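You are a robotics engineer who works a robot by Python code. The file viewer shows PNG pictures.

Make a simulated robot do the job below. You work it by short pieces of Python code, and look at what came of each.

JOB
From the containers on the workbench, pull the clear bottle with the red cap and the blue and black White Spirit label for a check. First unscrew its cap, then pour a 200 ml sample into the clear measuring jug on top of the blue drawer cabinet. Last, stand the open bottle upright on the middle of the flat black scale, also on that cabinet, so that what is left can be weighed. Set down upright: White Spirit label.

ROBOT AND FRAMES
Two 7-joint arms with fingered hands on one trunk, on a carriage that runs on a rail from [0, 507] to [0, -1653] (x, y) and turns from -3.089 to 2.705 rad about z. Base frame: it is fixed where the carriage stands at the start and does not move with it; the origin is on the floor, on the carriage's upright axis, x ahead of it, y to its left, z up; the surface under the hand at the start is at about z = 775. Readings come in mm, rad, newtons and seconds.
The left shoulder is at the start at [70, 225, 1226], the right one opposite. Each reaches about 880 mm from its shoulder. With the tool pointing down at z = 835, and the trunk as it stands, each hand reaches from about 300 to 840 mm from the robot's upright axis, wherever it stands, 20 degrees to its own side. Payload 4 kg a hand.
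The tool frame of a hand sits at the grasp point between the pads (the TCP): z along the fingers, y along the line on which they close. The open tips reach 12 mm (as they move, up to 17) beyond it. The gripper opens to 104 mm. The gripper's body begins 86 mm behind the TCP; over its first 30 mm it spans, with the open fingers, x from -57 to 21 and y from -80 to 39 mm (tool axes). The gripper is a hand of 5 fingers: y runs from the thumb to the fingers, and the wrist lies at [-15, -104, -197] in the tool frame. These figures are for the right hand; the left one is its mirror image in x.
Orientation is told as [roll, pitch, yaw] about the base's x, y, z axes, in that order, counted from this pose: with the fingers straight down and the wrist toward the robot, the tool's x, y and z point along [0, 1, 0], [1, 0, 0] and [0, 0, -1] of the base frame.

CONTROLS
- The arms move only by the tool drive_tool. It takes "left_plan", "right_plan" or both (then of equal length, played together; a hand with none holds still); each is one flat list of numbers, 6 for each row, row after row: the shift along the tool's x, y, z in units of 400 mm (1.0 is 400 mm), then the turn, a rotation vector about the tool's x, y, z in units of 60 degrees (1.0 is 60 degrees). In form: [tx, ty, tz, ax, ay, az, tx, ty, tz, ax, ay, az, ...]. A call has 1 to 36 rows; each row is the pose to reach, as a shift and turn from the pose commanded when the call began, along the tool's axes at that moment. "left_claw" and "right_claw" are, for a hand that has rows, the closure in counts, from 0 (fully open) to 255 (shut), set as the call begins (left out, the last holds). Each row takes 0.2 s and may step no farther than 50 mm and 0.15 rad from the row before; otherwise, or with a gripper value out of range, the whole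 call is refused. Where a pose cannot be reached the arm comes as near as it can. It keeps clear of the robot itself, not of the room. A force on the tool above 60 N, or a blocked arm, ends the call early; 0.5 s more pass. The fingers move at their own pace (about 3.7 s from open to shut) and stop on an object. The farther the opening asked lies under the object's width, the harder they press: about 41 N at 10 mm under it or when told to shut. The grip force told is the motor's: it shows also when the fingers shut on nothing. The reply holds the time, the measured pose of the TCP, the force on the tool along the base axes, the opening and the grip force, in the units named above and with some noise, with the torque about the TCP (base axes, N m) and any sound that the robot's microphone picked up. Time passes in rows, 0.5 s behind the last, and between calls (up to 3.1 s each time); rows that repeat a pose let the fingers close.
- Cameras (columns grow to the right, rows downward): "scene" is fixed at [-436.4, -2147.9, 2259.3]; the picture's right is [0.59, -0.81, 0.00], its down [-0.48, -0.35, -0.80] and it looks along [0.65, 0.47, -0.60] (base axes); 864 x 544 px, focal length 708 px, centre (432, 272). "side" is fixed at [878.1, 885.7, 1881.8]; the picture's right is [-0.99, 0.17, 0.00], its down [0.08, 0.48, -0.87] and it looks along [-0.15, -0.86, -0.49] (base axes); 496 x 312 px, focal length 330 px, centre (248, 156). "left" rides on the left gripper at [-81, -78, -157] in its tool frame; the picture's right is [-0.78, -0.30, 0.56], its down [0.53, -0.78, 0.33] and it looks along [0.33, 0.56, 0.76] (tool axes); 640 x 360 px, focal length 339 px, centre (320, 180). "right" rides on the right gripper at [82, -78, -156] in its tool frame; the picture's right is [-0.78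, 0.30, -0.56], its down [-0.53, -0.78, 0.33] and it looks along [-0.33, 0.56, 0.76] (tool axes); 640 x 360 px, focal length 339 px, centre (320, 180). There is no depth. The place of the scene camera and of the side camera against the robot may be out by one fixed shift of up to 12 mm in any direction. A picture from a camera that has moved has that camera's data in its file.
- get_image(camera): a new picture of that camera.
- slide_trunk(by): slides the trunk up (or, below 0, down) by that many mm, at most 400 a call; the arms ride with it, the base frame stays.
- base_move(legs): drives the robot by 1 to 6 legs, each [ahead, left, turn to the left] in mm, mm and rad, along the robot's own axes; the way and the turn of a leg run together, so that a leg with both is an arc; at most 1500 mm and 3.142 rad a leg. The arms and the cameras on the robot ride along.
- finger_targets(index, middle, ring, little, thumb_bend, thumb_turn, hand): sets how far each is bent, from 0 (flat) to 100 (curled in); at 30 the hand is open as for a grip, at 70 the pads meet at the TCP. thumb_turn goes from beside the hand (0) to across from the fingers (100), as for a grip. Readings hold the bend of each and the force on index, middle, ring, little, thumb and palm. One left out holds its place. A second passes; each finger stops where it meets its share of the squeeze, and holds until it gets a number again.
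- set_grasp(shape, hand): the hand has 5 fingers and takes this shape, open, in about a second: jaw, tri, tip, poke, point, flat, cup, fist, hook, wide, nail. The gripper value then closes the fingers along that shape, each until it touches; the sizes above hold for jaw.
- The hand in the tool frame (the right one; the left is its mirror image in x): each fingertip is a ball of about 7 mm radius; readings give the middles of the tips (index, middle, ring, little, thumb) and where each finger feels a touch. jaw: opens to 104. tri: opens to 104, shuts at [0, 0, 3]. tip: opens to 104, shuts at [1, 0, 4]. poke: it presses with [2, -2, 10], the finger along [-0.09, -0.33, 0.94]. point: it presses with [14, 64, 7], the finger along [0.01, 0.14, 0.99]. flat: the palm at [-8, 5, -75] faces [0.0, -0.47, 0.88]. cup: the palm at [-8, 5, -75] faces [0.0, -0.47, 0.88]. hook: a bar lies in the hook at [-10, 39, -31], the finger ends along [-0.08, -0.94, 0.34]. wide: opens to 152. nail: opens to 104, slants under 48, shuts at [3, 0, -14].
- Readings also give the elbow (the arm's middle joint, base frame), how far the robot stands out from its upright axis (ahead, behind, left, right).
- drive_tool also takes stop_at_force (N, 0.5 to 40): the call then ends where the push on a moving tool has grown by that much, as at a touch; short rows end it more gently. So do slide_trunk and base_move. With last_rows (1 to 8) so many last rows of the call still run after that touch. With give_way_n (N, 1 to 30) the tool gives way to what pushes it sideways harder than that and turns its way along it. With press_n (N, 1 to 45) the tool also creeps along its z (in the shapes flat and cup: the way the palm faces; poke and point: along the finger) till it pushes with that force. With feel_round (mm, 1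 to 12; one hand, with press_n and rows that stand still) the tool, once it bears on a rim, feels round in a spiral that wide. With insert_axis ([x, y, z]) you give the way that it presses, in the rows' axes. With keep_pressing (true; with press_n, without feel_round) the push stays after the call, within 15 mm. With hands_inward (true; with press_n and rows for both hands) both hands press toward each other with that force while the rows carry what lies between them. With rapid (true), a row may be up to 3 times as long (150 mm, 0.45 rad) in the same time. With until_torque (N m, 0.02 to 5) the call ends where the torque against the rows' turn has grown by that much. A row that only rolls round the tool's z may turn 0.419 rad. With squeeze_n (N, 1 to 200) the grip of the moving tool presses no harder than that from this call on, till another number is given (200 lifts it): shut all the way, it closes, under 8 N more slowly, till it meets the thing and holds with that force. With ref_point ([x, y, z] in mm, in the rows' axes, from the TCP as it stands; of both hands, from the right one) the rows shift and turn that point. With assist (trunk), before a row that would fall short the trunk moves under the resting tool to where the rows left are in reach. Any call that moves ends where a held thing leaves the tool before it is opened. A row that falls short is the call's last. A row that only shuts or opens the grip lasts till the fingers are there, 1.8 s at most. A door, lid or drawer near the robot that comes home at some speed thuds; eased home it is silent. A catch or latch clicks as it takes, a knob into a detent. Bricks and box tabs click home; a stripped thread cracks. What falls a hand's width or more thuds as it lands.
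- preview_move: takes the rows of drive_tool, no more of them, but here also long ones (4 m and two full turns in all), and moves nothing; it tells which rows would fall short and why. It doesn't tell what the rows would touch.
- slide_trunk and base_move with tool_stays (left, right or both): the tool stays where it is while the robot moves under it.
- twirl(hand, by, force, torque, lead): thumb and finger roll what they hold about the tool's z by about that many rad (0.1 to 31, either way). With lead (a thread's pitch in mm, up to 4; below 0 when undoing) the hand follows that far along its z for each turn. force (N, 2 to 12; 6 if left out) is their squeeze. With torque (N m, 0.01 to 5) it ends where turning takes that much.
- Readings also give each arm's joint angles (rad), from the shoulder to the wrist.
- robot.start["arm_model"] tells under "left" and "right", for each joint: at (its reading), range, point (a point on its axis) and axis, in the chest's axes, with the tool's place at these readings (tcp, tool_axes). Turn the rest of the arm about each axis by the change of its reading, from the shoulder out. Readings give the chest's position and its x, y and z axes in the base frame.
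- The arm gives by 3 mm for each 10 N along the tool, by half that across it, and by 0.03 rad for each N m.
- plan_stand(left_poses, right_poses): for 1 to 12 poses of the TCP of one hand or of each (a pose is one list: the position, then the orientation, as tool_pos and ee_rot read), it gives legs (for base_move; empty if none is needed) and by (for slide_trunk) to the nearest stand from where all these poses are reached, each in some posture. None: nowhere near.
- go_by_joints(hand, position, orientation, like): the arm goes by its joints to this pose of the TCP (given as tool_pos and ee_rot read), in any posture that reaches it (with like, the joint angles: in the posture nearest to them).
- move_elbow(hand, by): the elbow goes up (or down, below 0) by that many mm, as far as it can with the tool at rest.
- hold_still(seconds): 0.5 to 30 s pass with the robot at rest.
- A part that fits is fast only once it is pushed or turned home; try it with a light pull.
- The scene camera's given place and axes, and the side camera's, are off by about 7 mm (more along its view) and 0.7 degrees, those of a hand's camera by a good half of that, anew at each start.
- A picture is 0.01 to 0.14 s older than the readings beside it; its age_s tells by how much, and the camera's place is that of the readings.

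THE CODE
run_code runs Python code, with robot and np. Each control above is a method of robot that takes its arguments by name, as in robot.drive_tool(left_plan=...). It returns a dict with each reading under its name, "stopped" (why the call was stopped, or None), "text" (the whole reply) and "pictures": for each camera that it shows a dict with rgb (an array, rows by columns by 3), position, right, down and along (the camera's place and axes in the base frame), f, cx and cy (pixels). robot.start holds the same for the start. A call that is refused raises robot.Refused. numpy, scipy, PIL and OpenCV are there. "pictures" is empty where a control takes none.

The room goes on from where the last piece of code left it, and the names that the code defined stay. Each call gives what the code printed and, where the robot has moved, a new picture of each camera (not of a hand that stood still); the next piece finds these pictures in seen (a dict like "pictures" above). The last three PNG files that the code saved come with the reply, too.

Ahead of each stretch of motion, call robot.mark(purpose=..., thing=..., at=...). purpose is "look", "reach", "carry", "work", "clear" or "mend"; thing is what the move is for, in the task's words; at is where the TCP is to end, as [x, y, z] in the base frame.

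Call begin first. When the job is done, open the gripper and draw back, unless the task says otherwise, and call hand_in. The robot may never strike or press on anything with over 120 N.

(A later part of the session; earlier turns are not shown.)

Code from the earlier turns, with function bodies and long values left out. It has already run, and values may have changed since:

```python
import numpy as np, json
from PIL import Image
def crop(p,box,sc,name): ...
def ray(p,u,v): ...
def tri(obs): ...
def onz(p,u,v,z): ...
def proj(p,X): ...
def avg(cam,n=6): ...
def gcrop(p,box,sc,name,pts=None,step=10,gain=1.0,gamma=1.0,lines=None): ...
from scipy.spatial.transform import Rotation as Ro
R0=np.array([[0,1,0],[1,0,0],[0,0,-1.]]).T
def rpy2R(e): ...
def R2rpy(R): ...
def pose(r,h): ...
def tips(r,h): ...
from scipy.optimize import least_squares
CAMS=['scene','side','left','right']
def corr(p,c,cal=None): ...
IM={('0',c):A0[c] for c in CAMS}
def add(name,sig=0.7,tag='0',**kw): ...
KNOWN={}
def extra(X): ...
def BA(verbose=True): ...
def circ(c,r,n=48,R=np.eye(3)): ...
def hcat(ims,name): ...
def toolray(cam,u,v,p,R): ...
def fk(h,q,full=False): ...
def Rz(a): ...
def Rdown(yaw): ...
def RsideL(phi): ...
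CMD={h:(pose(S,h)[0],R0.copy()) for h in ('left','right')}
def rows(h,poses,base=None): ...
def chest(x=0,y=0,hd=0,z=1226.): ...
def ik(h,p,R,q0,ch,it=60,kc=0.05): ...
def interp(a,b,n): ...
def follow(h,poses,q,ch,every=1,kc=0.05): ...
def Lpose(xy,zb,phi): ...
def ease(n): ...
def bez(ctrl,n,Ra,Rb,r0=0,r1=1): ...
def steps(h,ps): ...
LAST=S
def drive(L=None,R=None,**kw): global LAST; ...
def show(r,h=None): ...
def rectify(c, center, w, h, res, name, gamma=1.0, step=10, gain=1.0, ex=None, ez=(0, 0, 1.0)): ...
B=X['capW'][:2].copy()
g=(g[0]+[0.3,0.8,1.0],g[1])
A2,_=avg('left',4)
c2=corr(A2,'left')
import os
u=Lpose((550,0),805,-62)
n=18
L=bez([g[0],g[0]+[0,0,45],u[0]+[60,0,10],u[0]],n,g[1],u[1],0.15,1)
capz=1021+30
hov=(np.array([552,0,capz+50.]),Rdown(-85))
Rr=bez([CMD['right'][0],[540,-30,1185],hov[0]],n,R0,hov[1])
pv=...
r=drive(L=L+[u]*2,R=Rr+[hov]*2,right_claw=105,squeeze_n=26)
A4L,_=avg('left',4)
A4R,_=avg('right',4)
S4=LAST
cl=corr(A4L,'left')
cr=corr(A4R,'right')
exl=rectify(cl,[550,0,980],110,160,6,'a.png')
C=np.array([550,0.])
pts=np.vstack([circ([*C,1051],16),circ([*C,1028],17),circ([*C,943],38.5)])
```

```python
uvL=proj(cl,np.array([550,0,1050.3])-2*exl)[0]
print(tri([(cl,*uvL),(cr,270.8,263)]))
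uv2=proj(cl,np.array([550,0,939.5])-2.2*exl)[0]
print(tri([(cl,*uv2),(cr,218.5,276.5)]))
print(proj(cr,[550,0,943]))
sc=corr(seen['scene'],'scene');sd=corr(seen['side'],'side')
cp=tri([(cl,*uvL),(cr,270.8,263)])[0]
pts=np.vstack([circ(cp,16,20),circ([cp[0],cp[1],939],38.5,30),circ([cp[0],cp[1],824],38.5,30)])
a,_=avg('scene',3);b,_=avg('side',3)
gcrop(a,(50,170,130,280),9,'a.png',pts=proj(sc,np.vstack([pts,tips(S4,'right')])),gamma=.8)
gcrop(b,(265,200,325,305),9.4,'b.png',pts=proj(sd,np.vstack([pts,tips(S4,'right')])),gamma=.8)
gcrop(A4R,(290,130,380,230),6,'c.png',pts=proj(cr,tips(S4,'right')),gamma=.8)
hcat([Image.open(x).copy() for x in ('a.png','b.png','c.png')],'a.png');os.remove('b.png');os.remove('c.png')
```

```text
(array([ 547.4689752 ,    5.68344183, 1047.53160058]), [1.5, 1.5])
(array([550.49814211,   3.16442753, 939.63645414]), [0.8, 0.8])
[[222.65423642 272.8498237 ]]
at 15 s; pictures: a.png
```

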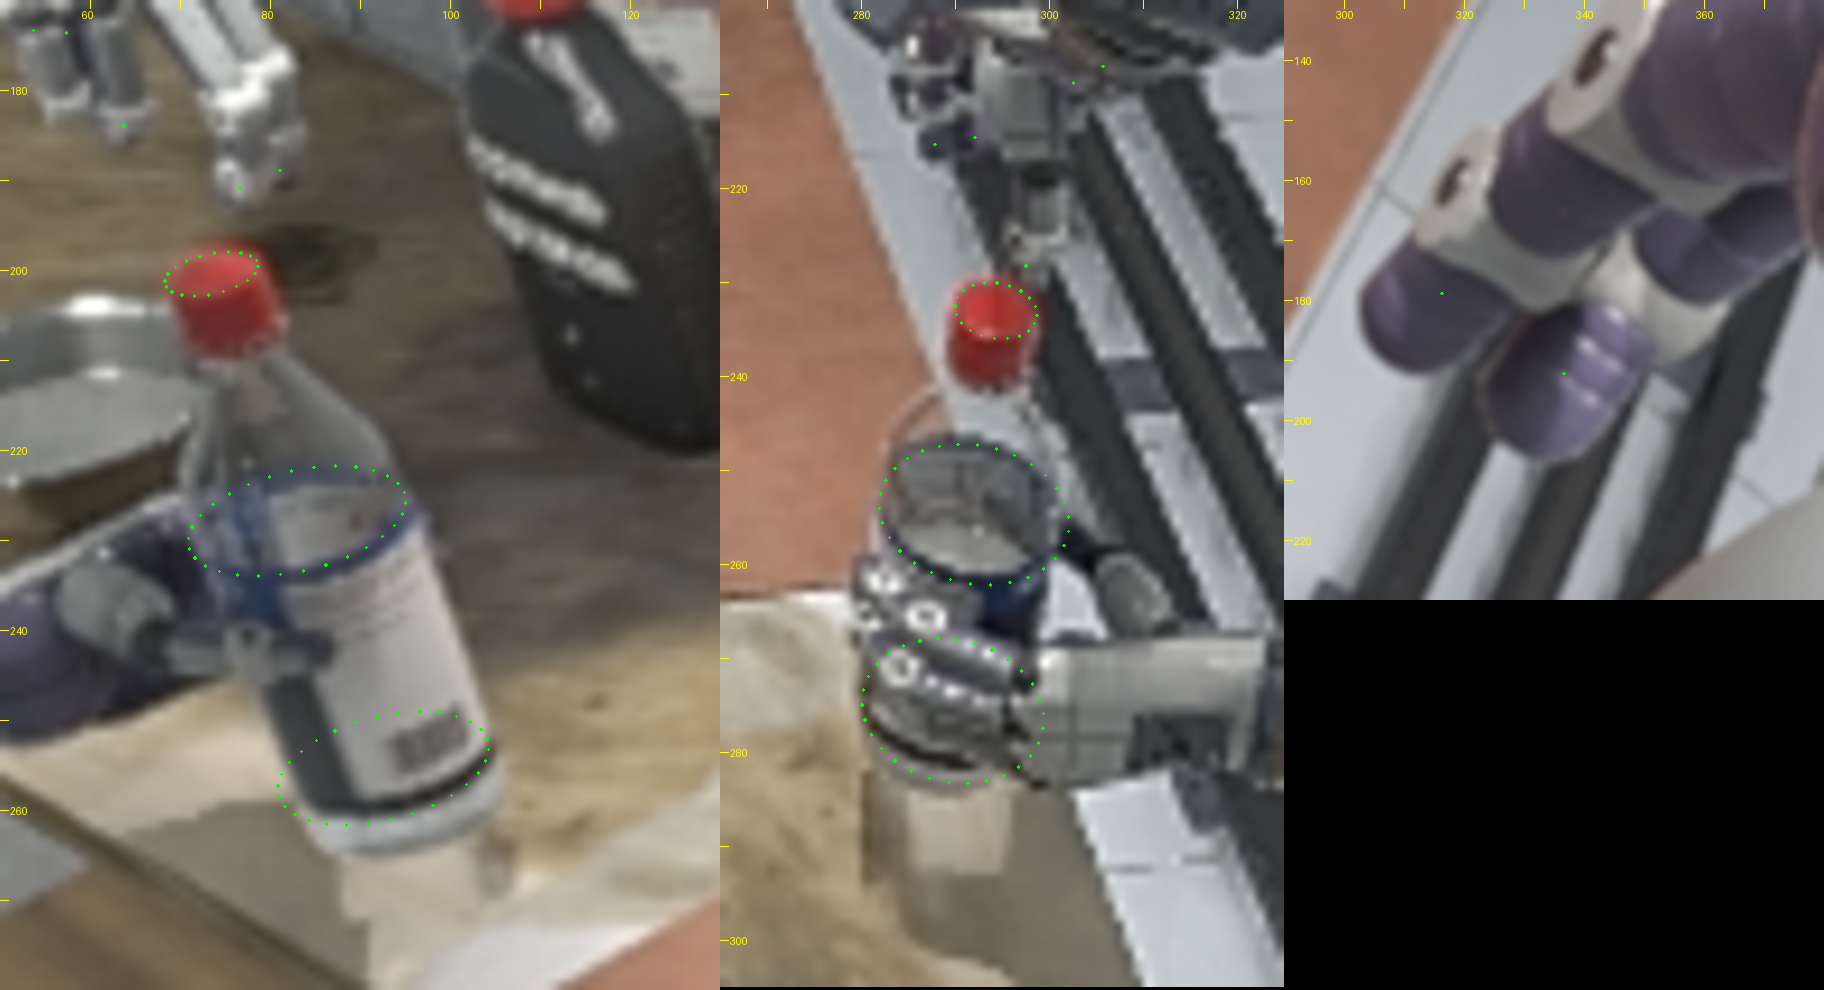

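```python
IM[('4','left')]=A4L;IM[('4','right')]=A4R;IM[('4','scene')]=a;IM[('4','side')]=b;IM[('2','left')]=A2
T4=tips(S4,'right')
for i in (0,1,4):KNOWN['r4_%d'%i]=T4[i]
add('r4_0',1.0,'4',right=(313.3,181.7),scene=(76,190.7),side=(287.8,215.3))
add('r4_1',1.0,'4',right=(333.5,196.3),scene=(81,188.3))
add('r4_4',1.0,'4',scene=(63.5,184))
add('cap4',0.6,'4',left=tuple(uvL),right=(270.8,263),scene=(73.8,199.7),side=(294.3,232.8))
add('lab4',1.2,'4',left=tuple(uv2),right=(218.5,276.5),scene=(83.8,227.8),side=(291.5,254.3))
ex2=np.cross(np.array([*B,950])-c2['position'],[0,0,1]);ex2/=np.linalg.norm(ex2)
add('capW',1.0,'2',left=tuple(proj(c2,np.array([*B,1021.5])-0.5*ex2)[0]))
add('H',1.0,'2',left=tuple(proj(c2,np.array([*B,890.2])-25.7*ex2)[0]))
add('T',1.2,'2',left=tuple(proj(c2,np.array([*B,892.5])+32.7*ex2)[0]))
add('spray',1.0,'4',left=tuple(proj(cl,np.array([550,0,980.3])+10.3*exl)[0]))
CAL,X=BA()
```

```text
scene [ 3.4 -0.8  5. ] [0.33 0.64 0.34]
side [ 3.9  0.3 -3.2] [ 0.19 -0.2  -0.98]
left [-2.8 -0.1  1.2] [-0.12  0.41 -0.01]
right [ 5.2  1.  -4.1] [-0.02  0.17  0.59]
H [725.3  62.2 901.8] [('0le', [0.9, -0.5]), ('1le', [0.5, -0.5]), ('2le', [-1.3, -0.1])]
T [710.1  14.7 902.4] [('0le', [0.6, -0.4]), ('0ri', [-0.7, -0.3]), ('1le', [-1.1, -0.5]), ('2le', [1.4, 0.8])]
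br1 [1089.8  568.9 1126.8] [('0le', [-0.1, -0.0]), ('0sc', [0.0, 0.3])]
br2 [1088.7  863.5 1127.5] [('0le', [-0.1, -0.0]), ('0sc', [0.1, 0.2])]
cabBL [ 1079.4 -1495.9   969.1] [('0sc', [-0.1, -0.2]), ('0si', [-0.1, 0.4])]
cabBR [ 1082.1 -2169.3   969.1] [('0sc', [-0.1, 0.0]), ('0si', [0.1, -0.4])]
cabFL [  627.1 -1497.2   969.1] [('0sc', [0.3, -0.1]), ('0si', [0.4, -0.1])]
cabFR [  629.7 -2170.6   969.2] [('0sc', [-0.1, 0.2]), ('0si', [-0.4, -0.1])]
cap4 [ 548.1    4.6 1047.7] [('4le', [-0.1, -0.2]), ('4ri', [0.3, -0.2]), ('4sc', [-0.2, 0.6]), ('4si', [0.0, 0.0])]
capW [ 745.    30.5 1020.6] [('0le', [-0.1, -0.0]), ('0ri', [-0.5, -0.8]), ('0sc', [0.0, -0.1]), ('0si', [-0.1, -0.4]), ('1le', [0.4, 0.3]), ('2le', [-0.3, 1.1])]
disp [  717.  -1673.    977.5] [('0sc', [-0.0, -0.0]), ('0si', [-0.1, -0.3])]
drum [1023.6  163.9  809.6] [('0le', [-0.1, -0.1]), ('0sc', [-0.1, 0.2])]
lab4 [550.7   2.4 939.5] [('4le', [0.2, 0.3]), ('4ri', [-0.5, 0.5]), ('4sc', [0.3, -0.3]), ('4si', [-0.3, -0.4])]
logo [  894.1 -1672.    977.6] [('0sc', [0.0, 0.0]), ('0si', [-0.1, 0.2])]
oilcap [818.9 224.6 999.6] [('0le', [-0.1, 0.2]), ('0sc', [0.3, 0.2]), ('0si', [-0.0, -0.3])]
pc [1087.   522.7 1074. ] [('0le', [-0.2, -0.1]), ('0sc', [-0.0, 0.4])]
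piston [897.2 108.9 810.7] [('0le', [-0.7, 0.7]), ('0ri', [1.1, 0.7]), ('0sc', [-0.2, -0.4]), ('0si', [0.4, 0.8]), ('1le', [0.4, -0.1])]
spray [ 950.6 -323.8  954.3] [('0sc', [-0.2, -0.5]), ('0si', [-0.3, -0.5]), ('1le', [0.2, 0.2]), ('4le', [-1.4, 0.1])]
tblBL [1096.6 -112.4  776.6] [('0ri', [-0.1, 0.1]), ('0si', [-0.1, -0.1])]
tblBR [ 1100.6 -1368.9   776.7] [('0sc', [0.0, 0.0]), ('0si', [0.0, 0.1])]
tblFL [ 489.4 -112.3  776.6] [('0ri', [0.0, -0.1]), ('0sc', [-0.3, 0.1]), ('0si', [-0.1, -0.3])]
tblFR [  490.3 -1371.6   776.7] [('0sc', [0.1, -0.0]), ('0si', [0.2, 0.3])]
at 15 s; pictures: none, as the robot has not moved
```

```python
AX=np.array([-0.018,0.016,1]);AX/=np.linalg.norm(AX)
def Ralign(ax):
    v=np.cross([0,0,1.],ax);return Ro.from_rotvec(v).as_matrix()
CAP=X['cap4'].copy()
def Rcap(yaw,dz=0): return CAP+AX*(-6+dz)+[-0.4,0,-0.5],Ralign(AX)@Rdown(yaw)
t=Rcap(-115)
ps=bez([CMD['right'][0],t[0]+[0,0,35],t[0]],8,CMD['right'][1],t[1])+[t]
robot.mark(purpose='reach',thing='red cap of the White Spirit bottle',at=[float(v) for v in t[0]])
r=drive(R=ps,right_claw=125,squeeze_n=200);show(r)
```

```text
right err [-0.6  0.1  0.9] [-0.19  0.15  0.07]
time: 17.0
left_tool_pos: [555.0, -9.6, 910.0]
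left_ee_rot: [-1.574, 0.0, 0.487]
left_ft_force: [0.3, 0.5, -3.5]
left_torque: [-0.03, -0.03, -0.03]
left_opening: 55.4
left_finger_force: 25.8
left_shape: wide
left_bend: [47.0, 47.0, 46.0, 46.0, 55.0, 100.0]
left_finger forces: [14.9, 7.5, 3.6, 1.2, 25.0, 0.1]
left_fingertips: [[-5.6, 36.4, 4.3], [12.5, 37.7, 4.9], [28.0, 37.9, 1.4], [42.9, 40.4, -12.2], [-1.1, -35.4, 2.8]]
left_touch: [[-6.5, 32.9, 2.4], [11.2, 32.8, 2.9], [28.2, 32.9, 0.0], [43.5, 35.4, -12.2], [-0.7, -34.6, -5.7]]
left_joint angles: [-0.028, 0.096, -0.424, 1.719, 0.115, -0.08, 1.534]
left_elbow: [78.2, 246.9, 886.7]
right_tool_pos: [547.2, 4.6, 1042.1]
right_ee_rot: [0.022, -0.011, -2.006]
right_ft_force: [0.2, -0.1, 0.3]
right_torque: [0.01, 0.01, -0.04]
right_opening: 52.5
right_finger_force: 0.0
right_shape: tri
right_bend: [49.0, 50.0, 95.0, 96.0, 50.0, 100.0]
right_finger forces: [0.0, 0.0, 0.1, 0.0, 0.0, 0.0]
right_fingertips: [[9.1, 33.7, 3.4], [-8.7, 32.4, 3.5], [-25.3, -7.9, -55.4], [-36.8, -7.4, -62.6], [0.0, -34.1, 3.5]]
right_joint angles: [1.799, -0.166, -1.965, 0.951, -1.222, 2.016, -0.113]
right_elbow: [393.4, -151.1, 1296.5]
right joints allow a turn about the tool's z of: [3.316, -2.967]
trunk travel left (down, up): [-721.0, 219.0]
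robot x, y, heading: [2.4, -0.8, 0.002]
stands out: [632.0, 228.0, 727.0, 1873.0]
chest position: [1.9, 0.6, 1227.1]
chest axes: [[1.0, 0.0, -0.0004], [0.0, 1.0, -0.0001], [0.0004, 0.0001, 1.0]]
at 17 s; pictures: scene, right, side
```

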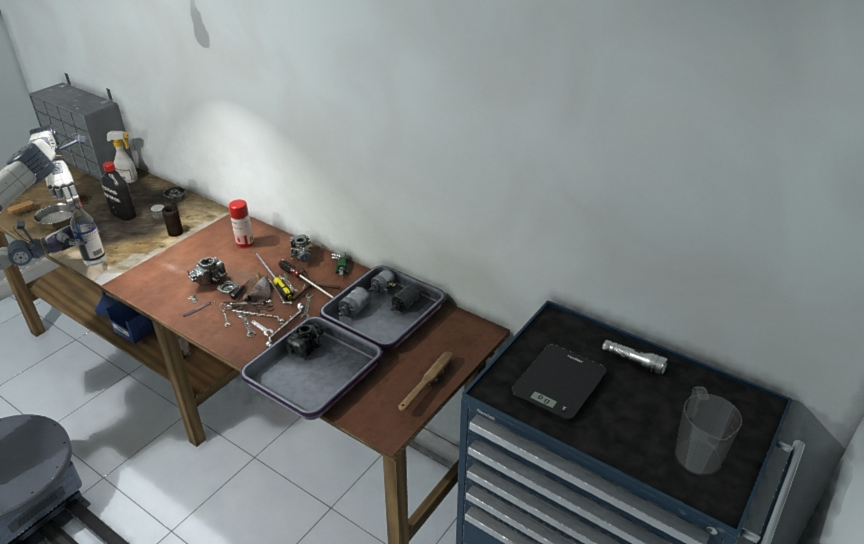

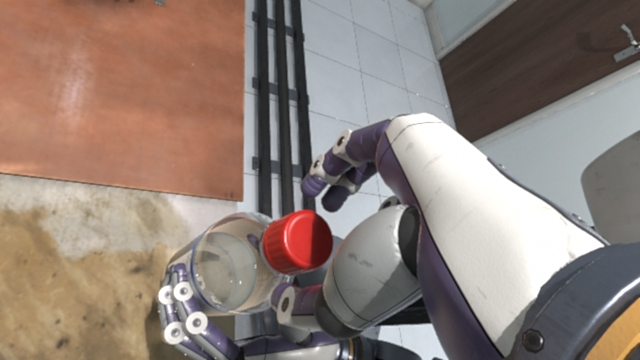

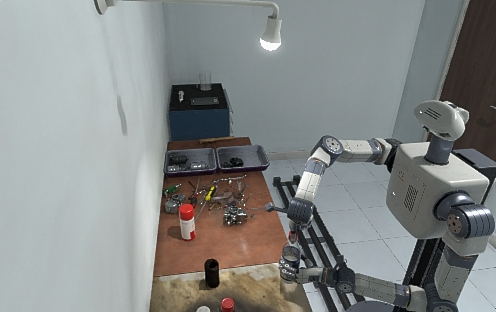

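```python
def capview(name='a.png',cen=None):
    global aL,aR,cl,cr,exl
    aL,_=avg('left',3);aR,_=avg('right',3);cl=corr(aL,'left');cr=corr(aR,'right')
    cen=CAP if cen is None else cen
    exl=rectify(cl,[CAP[0],CAP[1],990],110,160,6,'t1.png')
    p,R=pose(LAST,'right')
    pts=np.vstack([circ(p+R@[0,0,-5.6],16,R=R),tips(LAST,'right')])
    gcrop(aR,(220,160,380,340),5.3,'t2.png',pts=proj(cr,pts))
    hcat([Image.open('t1.png').copy(),Image.open('t2.png').copy()],name);os.remove('t1.png');os.remove('t2.png')
capview()
```

```text
at 17 s; pictures: a.png
```

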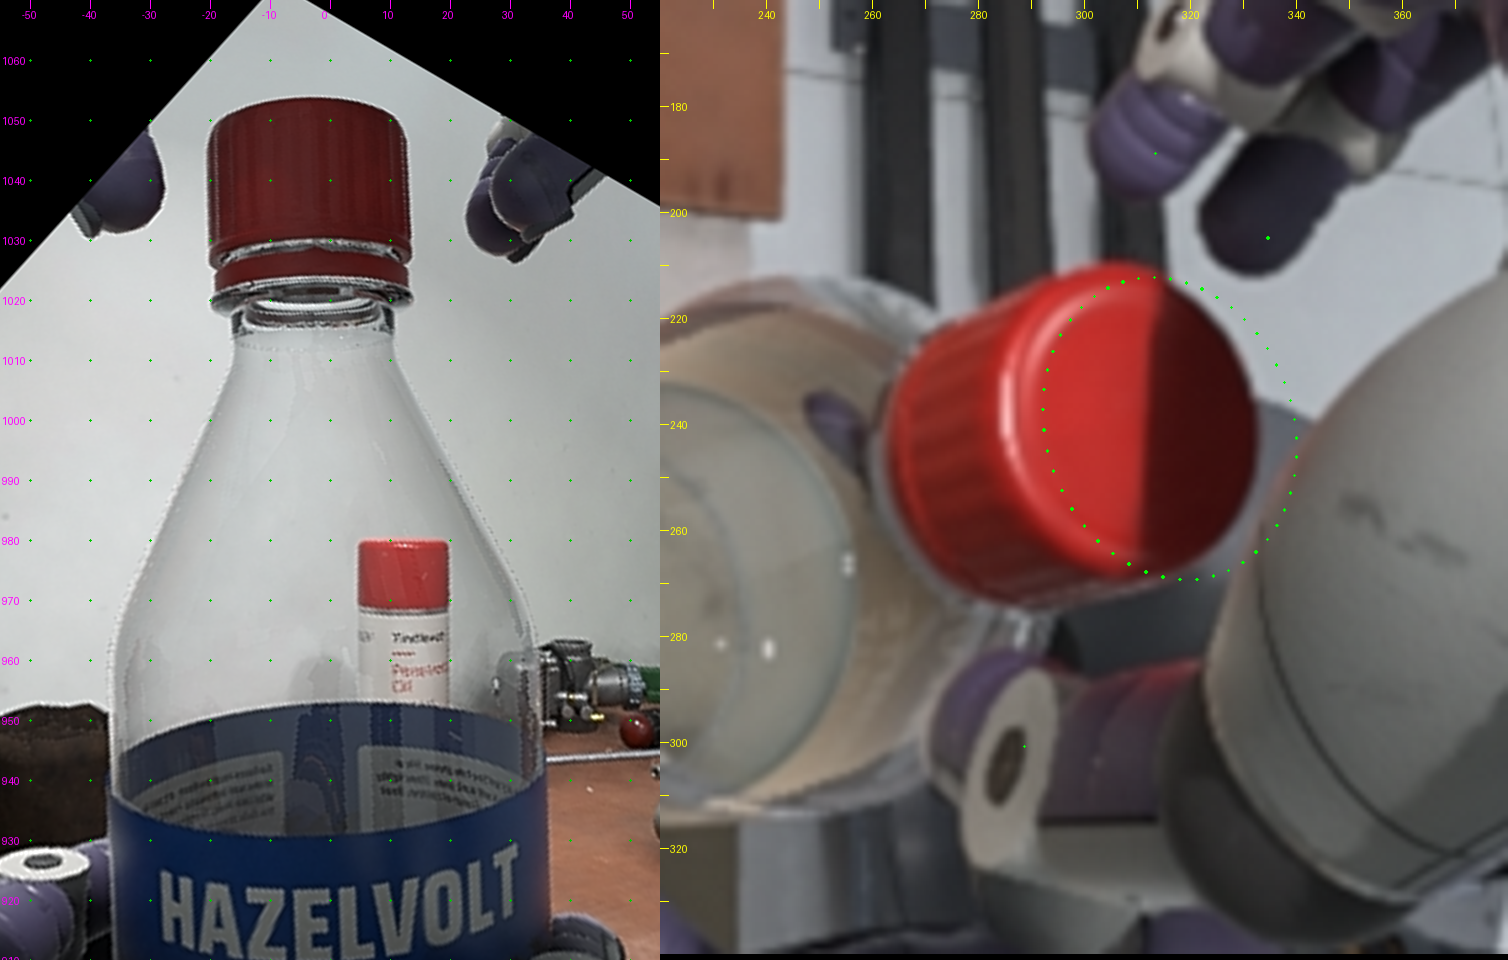

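```python
uvL=proj(cl,np.array([CAP[0],CAP[1],1048])-3.3*exl)[0]
c,e=tri([(cl,*uvL),(cr,309.3,239)]);print(c,e)
uv2=proj(cl,np.array([CAP[0],CAP[1],941.7])-0.2*exl)[0]
c2_,e=tri([(cl,*uv2),(cr,234,263)]);print(c2_,e)
CAP=c.copy();AX=np.array([0.0,0.035,1]);AX/=np.linalg.norm(AX)
def Rcap(yaw,dz=0): return CAP+AX*(-6+dz)+[0,0,-0.7],Ralign(AX)@Rdown(yaw)
t=Rcap(-115)
r=drive(R=[t]*6,right_claw=255);show(r)
capview()
```

```text
[ 553.59698715    4.93128588 1049.69750884] [0.1, 0.1]
[ 5.56218677e+02 -7.56154854e-01  9.39019139e+02] [0.2, 0.2]
right err [-0.2  0.6  0.4] [-0.1  -0.03  0.08]
time: 18.7
left_tool_pos: [554.5, -9.0, 909.4]
left_ee_rot: [-1.574, -0.001, 0.487]
left_ft_force: [-0.5, 1.0, -3.1]
left_mean force: [0.18, 0.18, -3.96]
left_torque: [-0.02, -0.03, 0.05]
left_opening: 55.5
left_finger_force: 25.8
left_shape: wide
left_bend: [47.0, 47.0, 46.0, 46.0, 55.0, 100.0]
left_finger forces: [14.3, 8.0, 4.2, 1.1, 26.0, 0.0]
left_fingertips: [[-5.6, 36.4, 4.3], [11.7, 37.7, 3.7], [28.0, 37.9, 1.4], [43.9, 41.1, -11.9], [1.0, -36.1, 3.2]]
left_touch: [[-5.1, 32.6, 2.9], [10.9, 33.0, 3.0], [27.8, 34.7, 0.3], [44.2, 35.8, -11.3], [0.9, -33.6, -6.3]]
left_joint angles: [-0.028, 0.096, -0.424, 1.721, 0.115, -0.082, 1.534]
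left_elbow: [78.2, 246.9, 886.7]
right_tool_pos: [553.4, 5.3, 1043.4]
right_ee_rot: [0.016, -0.033, -2.006]
right_ft_force: [0.9, 0.0, -0.4]
right_mean force: [0.04, 0.0, 0.08]
right_torque: [0.01, 0.0, 0.02]
right_opening: 27.0
right_finger_force: 28.5
right_shape: tri
right_bend: [63.0, 60.0, 97.0, 98.0, 58.0, 100.0]
right_finger forces: [12.0, 13.1, 0.0, 0.1, 23.9, 0.0]
right_fingertips: [[8.1, 17.3, 3.1], [-9.5, 20.8, 2.9], [-24.7, -6.5, -58.0], [-36.7, -7.9, -64.2], [0.3, -20.4, 1.4]]
right_touch: [[6.2, 13.1, 3.0], [-8.1, 16.4, 3.3], -, -, [-1.4, -15.9, 1.6]]
right_joint angles: [1.822, -0.213, -2.053, 0.88, -1.159, 2.009, -0.175]
right_elbow: [389.6, -137.5, 1299.2]
right joints allow a turn about the tool's z of: [3.142, -2.967]
trunk travel left (down, up): [-721.0, 219.0]
robot x, y, heading: [2.4, -0.8, 0.002]
stands out: [642.0, 228.0, 727.0, 1873.0]
chest position: [1.9, 0.6, 1226.7]
chest axes: [[1.0, 0.0, -0.0004], [0.0, 1.0, 0.0], [0.0004, 0.0, 1.0]]
at 19 s; pictures: scene, right, side, a.png
```

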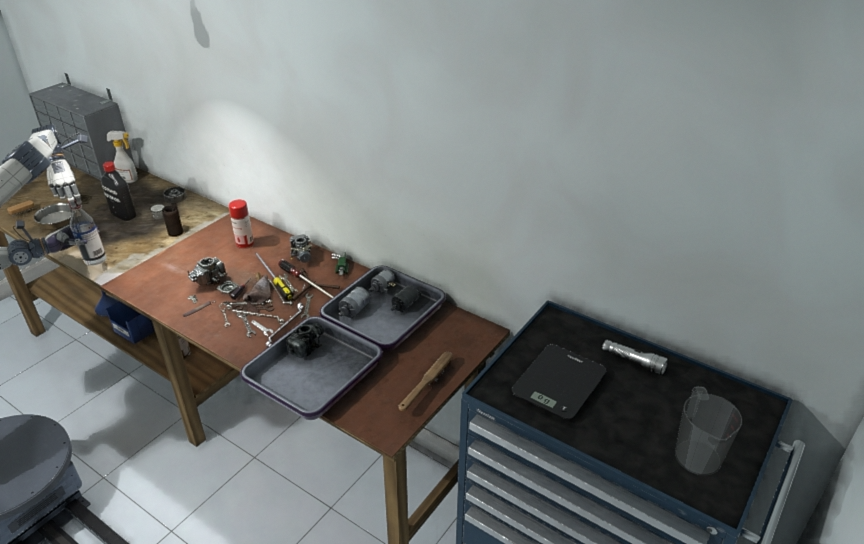

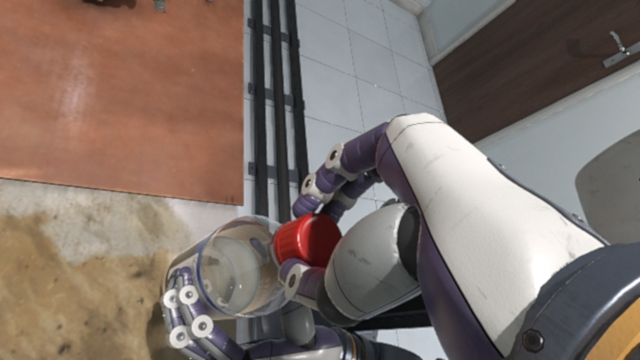

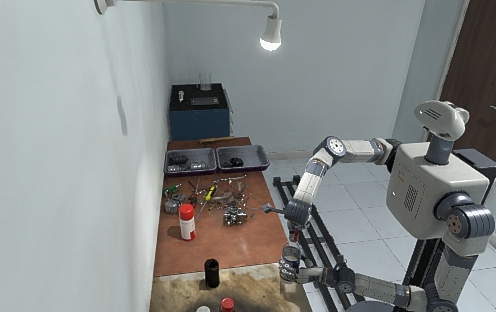

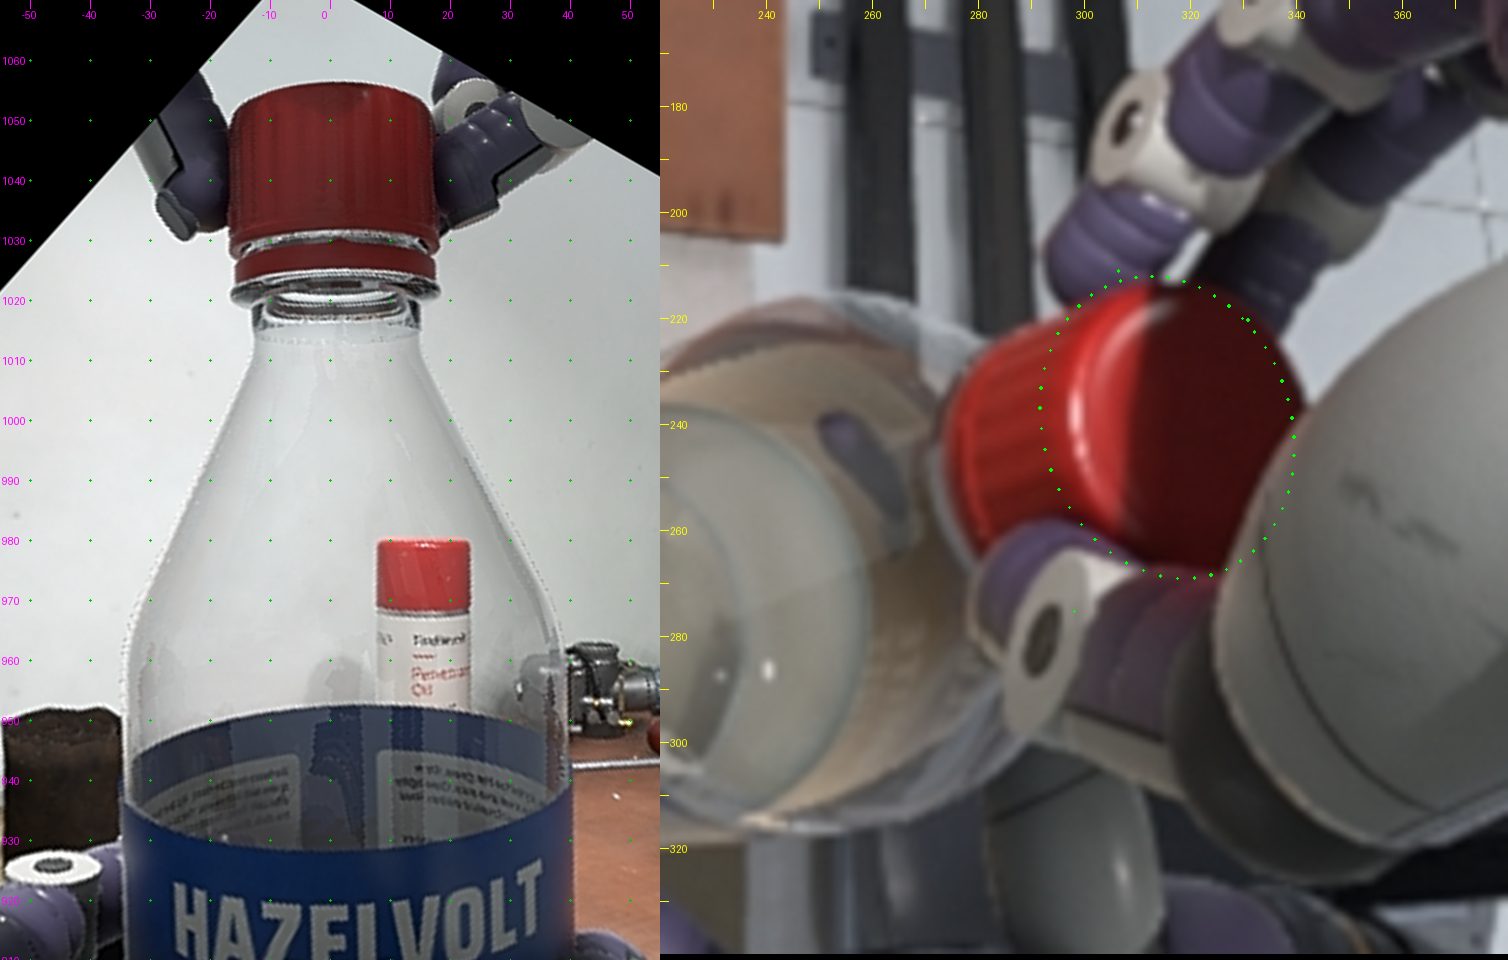

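```python
ECC=np.array([-2.0,0,0])
PIV=CMD['right'][0]+CMD['right'][1]@ECC
def Rturn(yaw,dz=0):
    R=Ralign(AX)@Rdown(yaw);return PIV+AX*dz-R@ECC,R
robot.mark(purpose='work',thing='red cap of the White Spirit bottle (unscrew)',at=[float(v) for v in PIV])
ps=[Rturn(y,(y+115)/360*3) for y in (-115,-113,-109,-104,-98,-92,-86,-80)]
r=drive(R=ps);show(r)
capview()
```

```text
right err [-0.1 -1.8  1.5] [-0.05  0.1   0.06]
STOPPED stopped in row 8 (right hand): the held thing left the tool; the commanded pose is now the measured one
time: 20.9
left_tool_pos: [555.2, -8.2, 907.7]
left_ee_rot: [-1.573, 0.0, 0.49]
left_ft_force: [-0.3, 0.7, -5.2]
left_torque: [-0.07, -0.13, -0.03]
left_opening: 54.3
left_finger_force: 26.0
left_shape: wide
left_bend: [48.0, 47.0, 46.0, 47.0, 54.0, 100.0]
left_finger forces: [12.0, 7.1, 4.2, 1.3, 24.1, 0.0]
left_fingertips: [[-6.9, 35.7, 3.6], [11.6, 37.2, 4.0], [27.6, 39.0, 0.1], [45.2, 40.1, -12.1], [1.0, -36.1, 3.2]]
left_touch: [[-7.3, 32.6, 1.2], [11.5, 32.8, 3.1], [27.7, 34.3, -0.8], [43.8, 34.8, -10.8], [1.1, -33.2, -5.2]]
left_joint angles: [-0.028, 0.096, -0.424, 1.721, 0.115, -0.082, 1.534]
left_elbow: [78.5, 250.3, 888.3]
right_tool_pos: [553.7, 4.1, 1044.8]
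right_ee_rot: [-0.008, -0.035, -1.395]
right_ft_force: [1.2, -0.3, 0.7]
right_torque: [0.03, 0.02, -0.03]
right_opening: 2.0
right_finger_force: 3.9
right_shape: tri
right_bend: [67.0, 63.0, 95.0, 96.0, 70.0, 100.0]
right_finger forces: [0.0, 0.0, 0.0, 0.0, 1.0, 0.0]
right_fingertips: [[9.0, 8.3, 6.1], [-9.0, 14.8, 3.9], [-24.7, -6.9, -55.5], [-37.0, -8.0, -62.2], [0.3, -6.7, 3.5]]
right_touch: [-, -, -, -, [-6.2, -12.0, 3.7]]
right_joint angles: [1.775, -0.073, -1.827, 1.227, -1.616, 1.99, -0.545]
right_elbow: [400.5, -182.5, 1289.5]
right joints allow a turn about the tool's z of: [3.84, -2.443]
trunk travel left (down, up): [-721.0, 219.0]
robot x, y, heading: [2.4, -0.8, 0.002]
stands out: [605.0, 228.0, 727.0, 1873.0]
chest position: [1.9, 0.8, 1226.9]
chest axes: [[1.0, 0.0, -0.0004], [0.0, 1.0, -0.0003], [0.0004, 0.0003, 1.0]]
stopped in row 8 (right hand): the held thing left the tool; the commanded pose is now the measured one
at 21 s; pictures: scene, right, side, a.png
```

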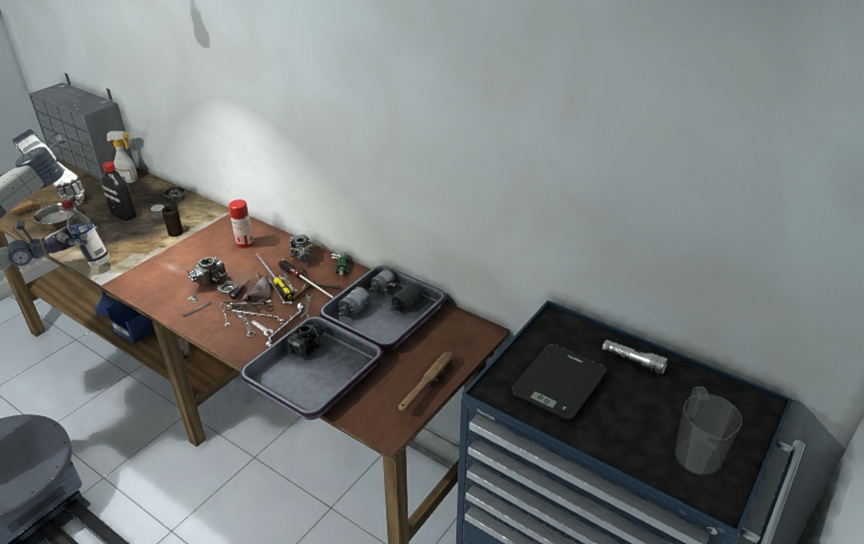

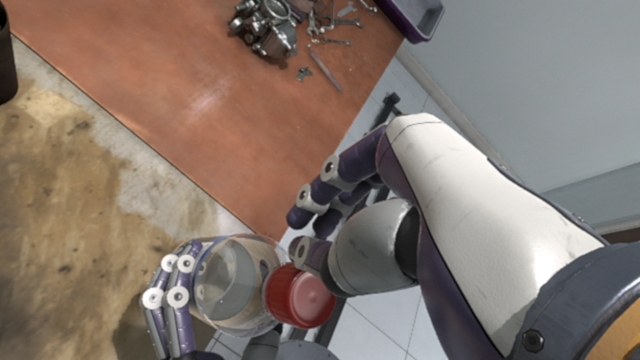

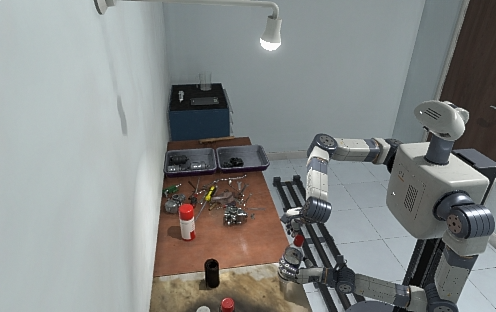

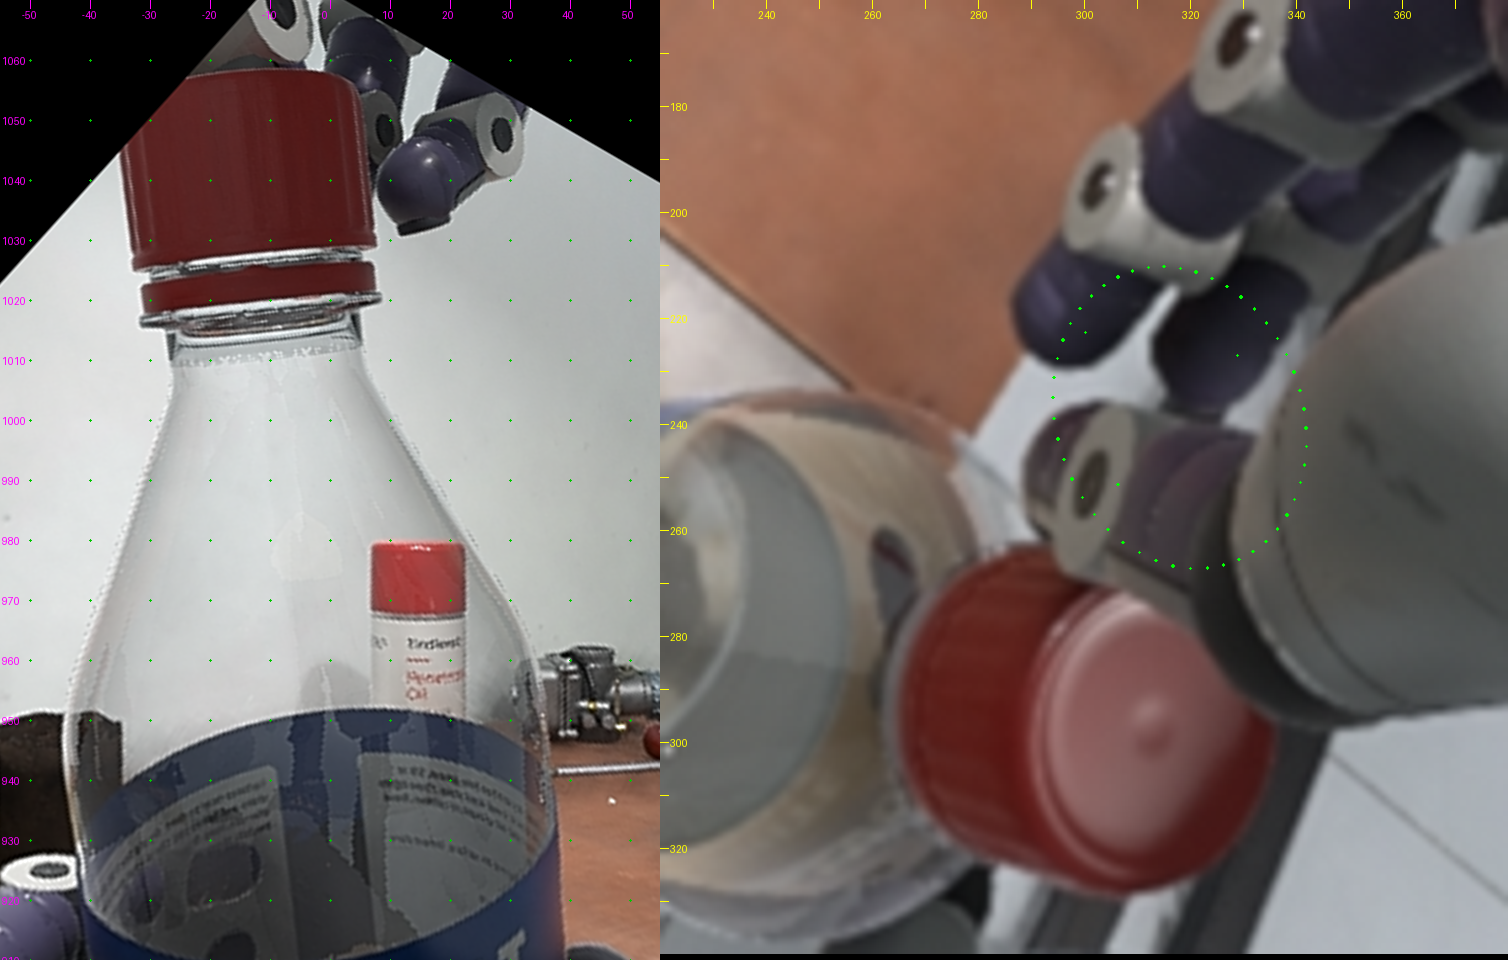

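```python
def snap(n=3):
    global AA,CC
    AA={c:avg(c,n)[0] for c in CAMS};CC={c:corr(AA[c],c) for c in CAMS}
snap()
def Rax(ax):
    ax=np.array(ax,float);ax/=np.linalg.norm(ax);v=np.cross([0,0,1.],ax);s=np.linalg.norm(v)
    return Ro.from_rotvec(v/max(s,1e-9)*np.arctan2(s,ax[2])).as_matrix()
def bottlepts(top,ax):
    R=Rax(ax);a=R[:,2]
    return np.vstack([circ(np.array(top)-a*d,r,n,R) for d,r,n in [(0,16,30),(22,17,30),(29,17.5,30),(108,38.3,50),(224,38.3,50),(245,35,40)]])
def four(pts,boxes,name='a.png',gamma=.8):
    ims=[]
    for c,b in boxes.items():
        gcrop(AA[c],b,min(620/(b[3]-b[1]),760/(b[2]-b[0])),'t.png',pts=proj(CC[c],pts),gamma=gamma);ims.append(Image.open('t.png').copy())
    os.remove('t.png')
    o=Image.new('RGB',(1520,620*((len(ims)+1)//2)))
    for i,m in enumerate(ims):o.paste(m,(760*(i%2),620*(i//2)))
    o.save(name)
top=onz(CC['right'],312.5,299,1046);print(top)
pL,RL=pose(LAST,'left');gc=pL+RL@[0,0,-8];ax=top-gc;print(ax/np.linalg.norm(ax),np.linalg.norm(ax))
BX={'left':(250,0,640,330),'right':(170,210,350,360),'scene':(40,180,130,280),'side':(270,215,320,295)}
four(bottlepts(top,ax),BX)
```

```text
[ 539.14445497   32.84853174 1046.        ]
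[-0.08597072  0.23775467  0.96751318] 142.96201066480214
at 21 s; pictures: a.png
```

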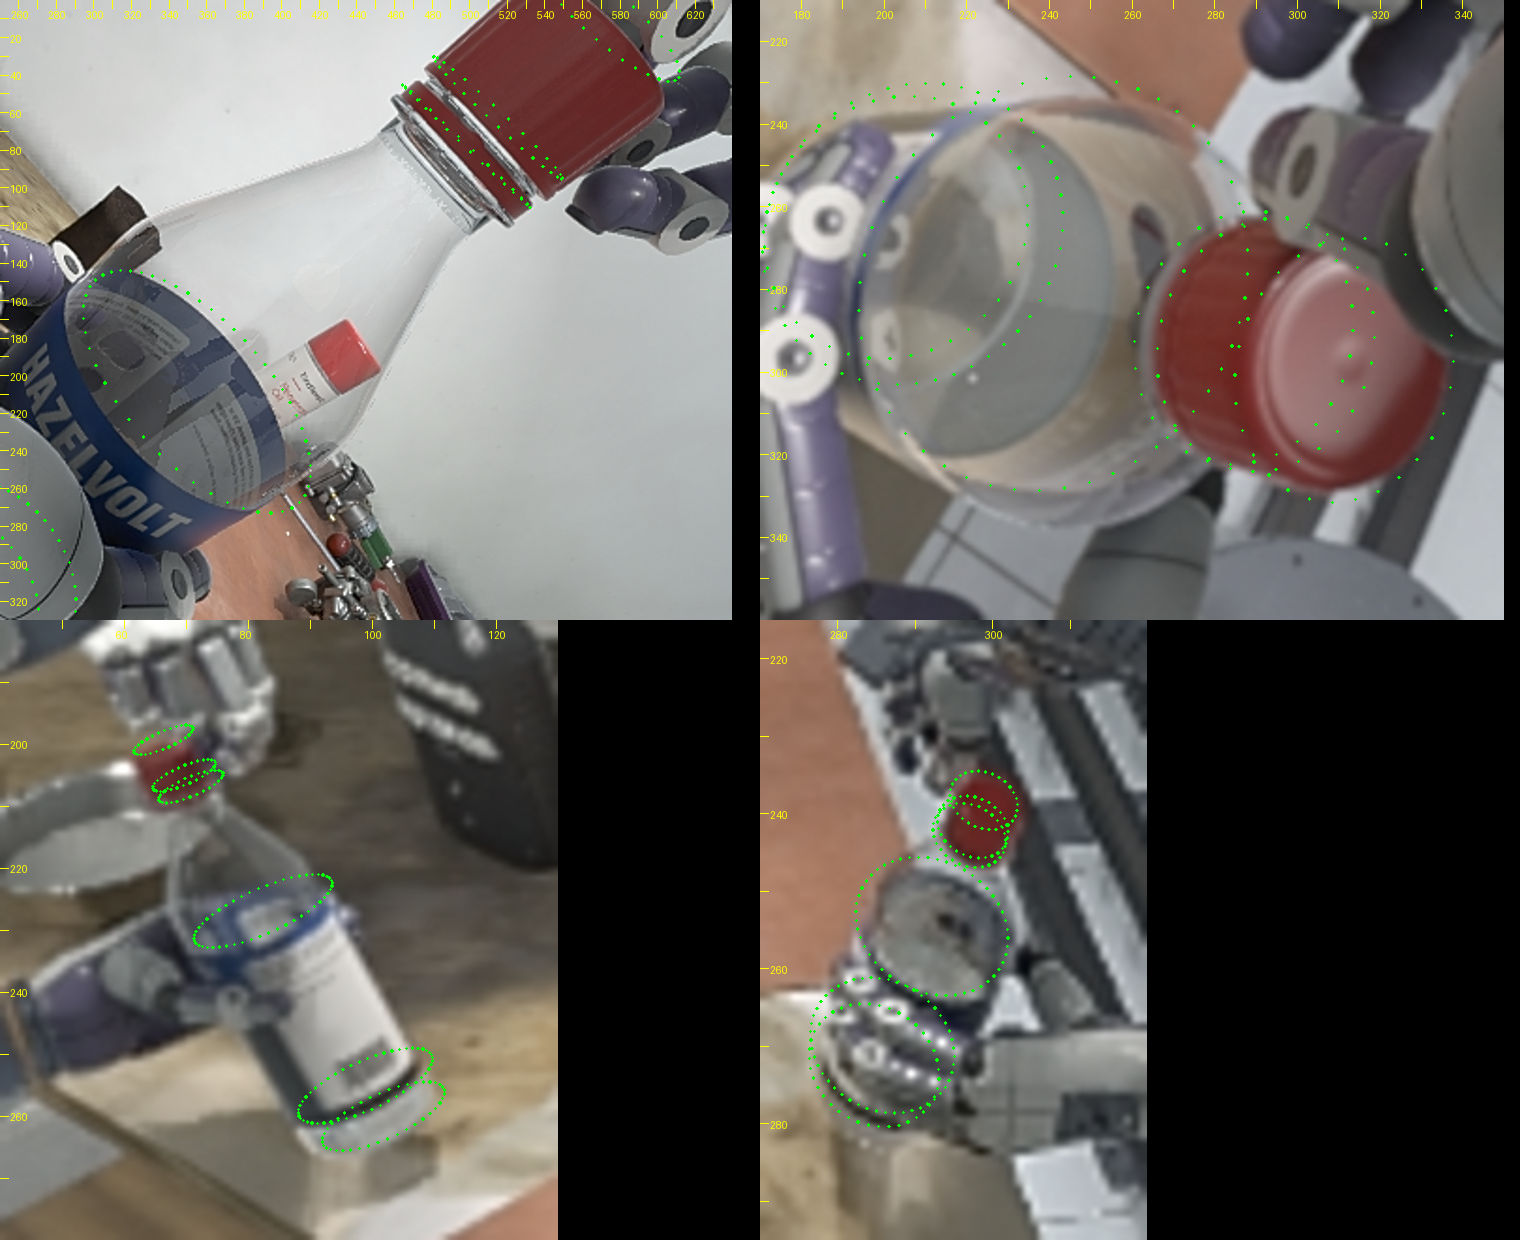

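```python
def fitb(items,top,ax):
    # items: (cam,d,r,[(u,v)...],sigma); r=0 -> centre point
    def f(x):
        a=np.array([x[3],x[4],1.]);R=Rax(a);a=R[:,2];res=[]
        for c,d,r,uv,s in items:
            q=proj(CC[c],circ(x[:3]-a*d,r,720 if r else 1,R))
            for w in uv:
                if r==0: res+=list((q[0]-w)/s)
                else:
                    i=np.argmin(((q-w)**2).sum(1));t=q[(i+1)%720]-q[i-1];t/=np.linalg.norm(t);e=np.array(w)-q[i];res.append((t[0]*e[1]-t[1]*e[0])/s)
        return res
    s=least_squares(f,np.r_[top,ax[0]/ax[2],ax[1]/ax[2]],x_scale=[1,1,1,.01,.01],diff_step=None,loss='soft_l1')
    a=np.array([s.x[3],s.x[4],1.]);print(np.round(s.fun,1));return s.x[:3],a/np.linalg.norm(a)
items=[('left',29.5,0,[(491,86)],2),('left',22,0,[(511.5,68.5)],2),('left',108,37.5,[(308,144),(285,170),(300,215),(340,263),(378,277),(402,250),(385,200),(345,158)],3),
('right',0,0,[(312.5,299)],2),('right',108,37.5,[(193,283),(205,252)],2),('scene',245,36,[(97,265.3),(90.5,262),(108.5,256)],.7),('scene',224,38.3,[(93,261.5),(106.5,253)],.7),('side',0,0,[(300,238.5)],.7)]
top,ax=fitb(items,top,ax);print(top,ax,np.degrees(np.arccos(ax[2])))
print('in tool',RL.T@(top-pL),RL.T@ax)
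four(bottlepts(top,ax),BX)
```

```text
[ 0.4 -0.7 -0.8  0.5  0.  -0.   0.4  1.3  0.4  0.3  0.9  0.7  0.8  0.3
  0.4  1.6 -0.8 -0.3 -0.9 -0.1 -1.2 -1.  -0.1]
[ 536.83088585   31.44605749 1043.42016991] [-0.08151198  0.18420447  0.97950217] 11.620803807999007
in tool [-135.81597773    2.45078802  -43.32681131] [-0.97994249  0.01477069 -0.19873232]
at 21 s; pictures: a.png
```

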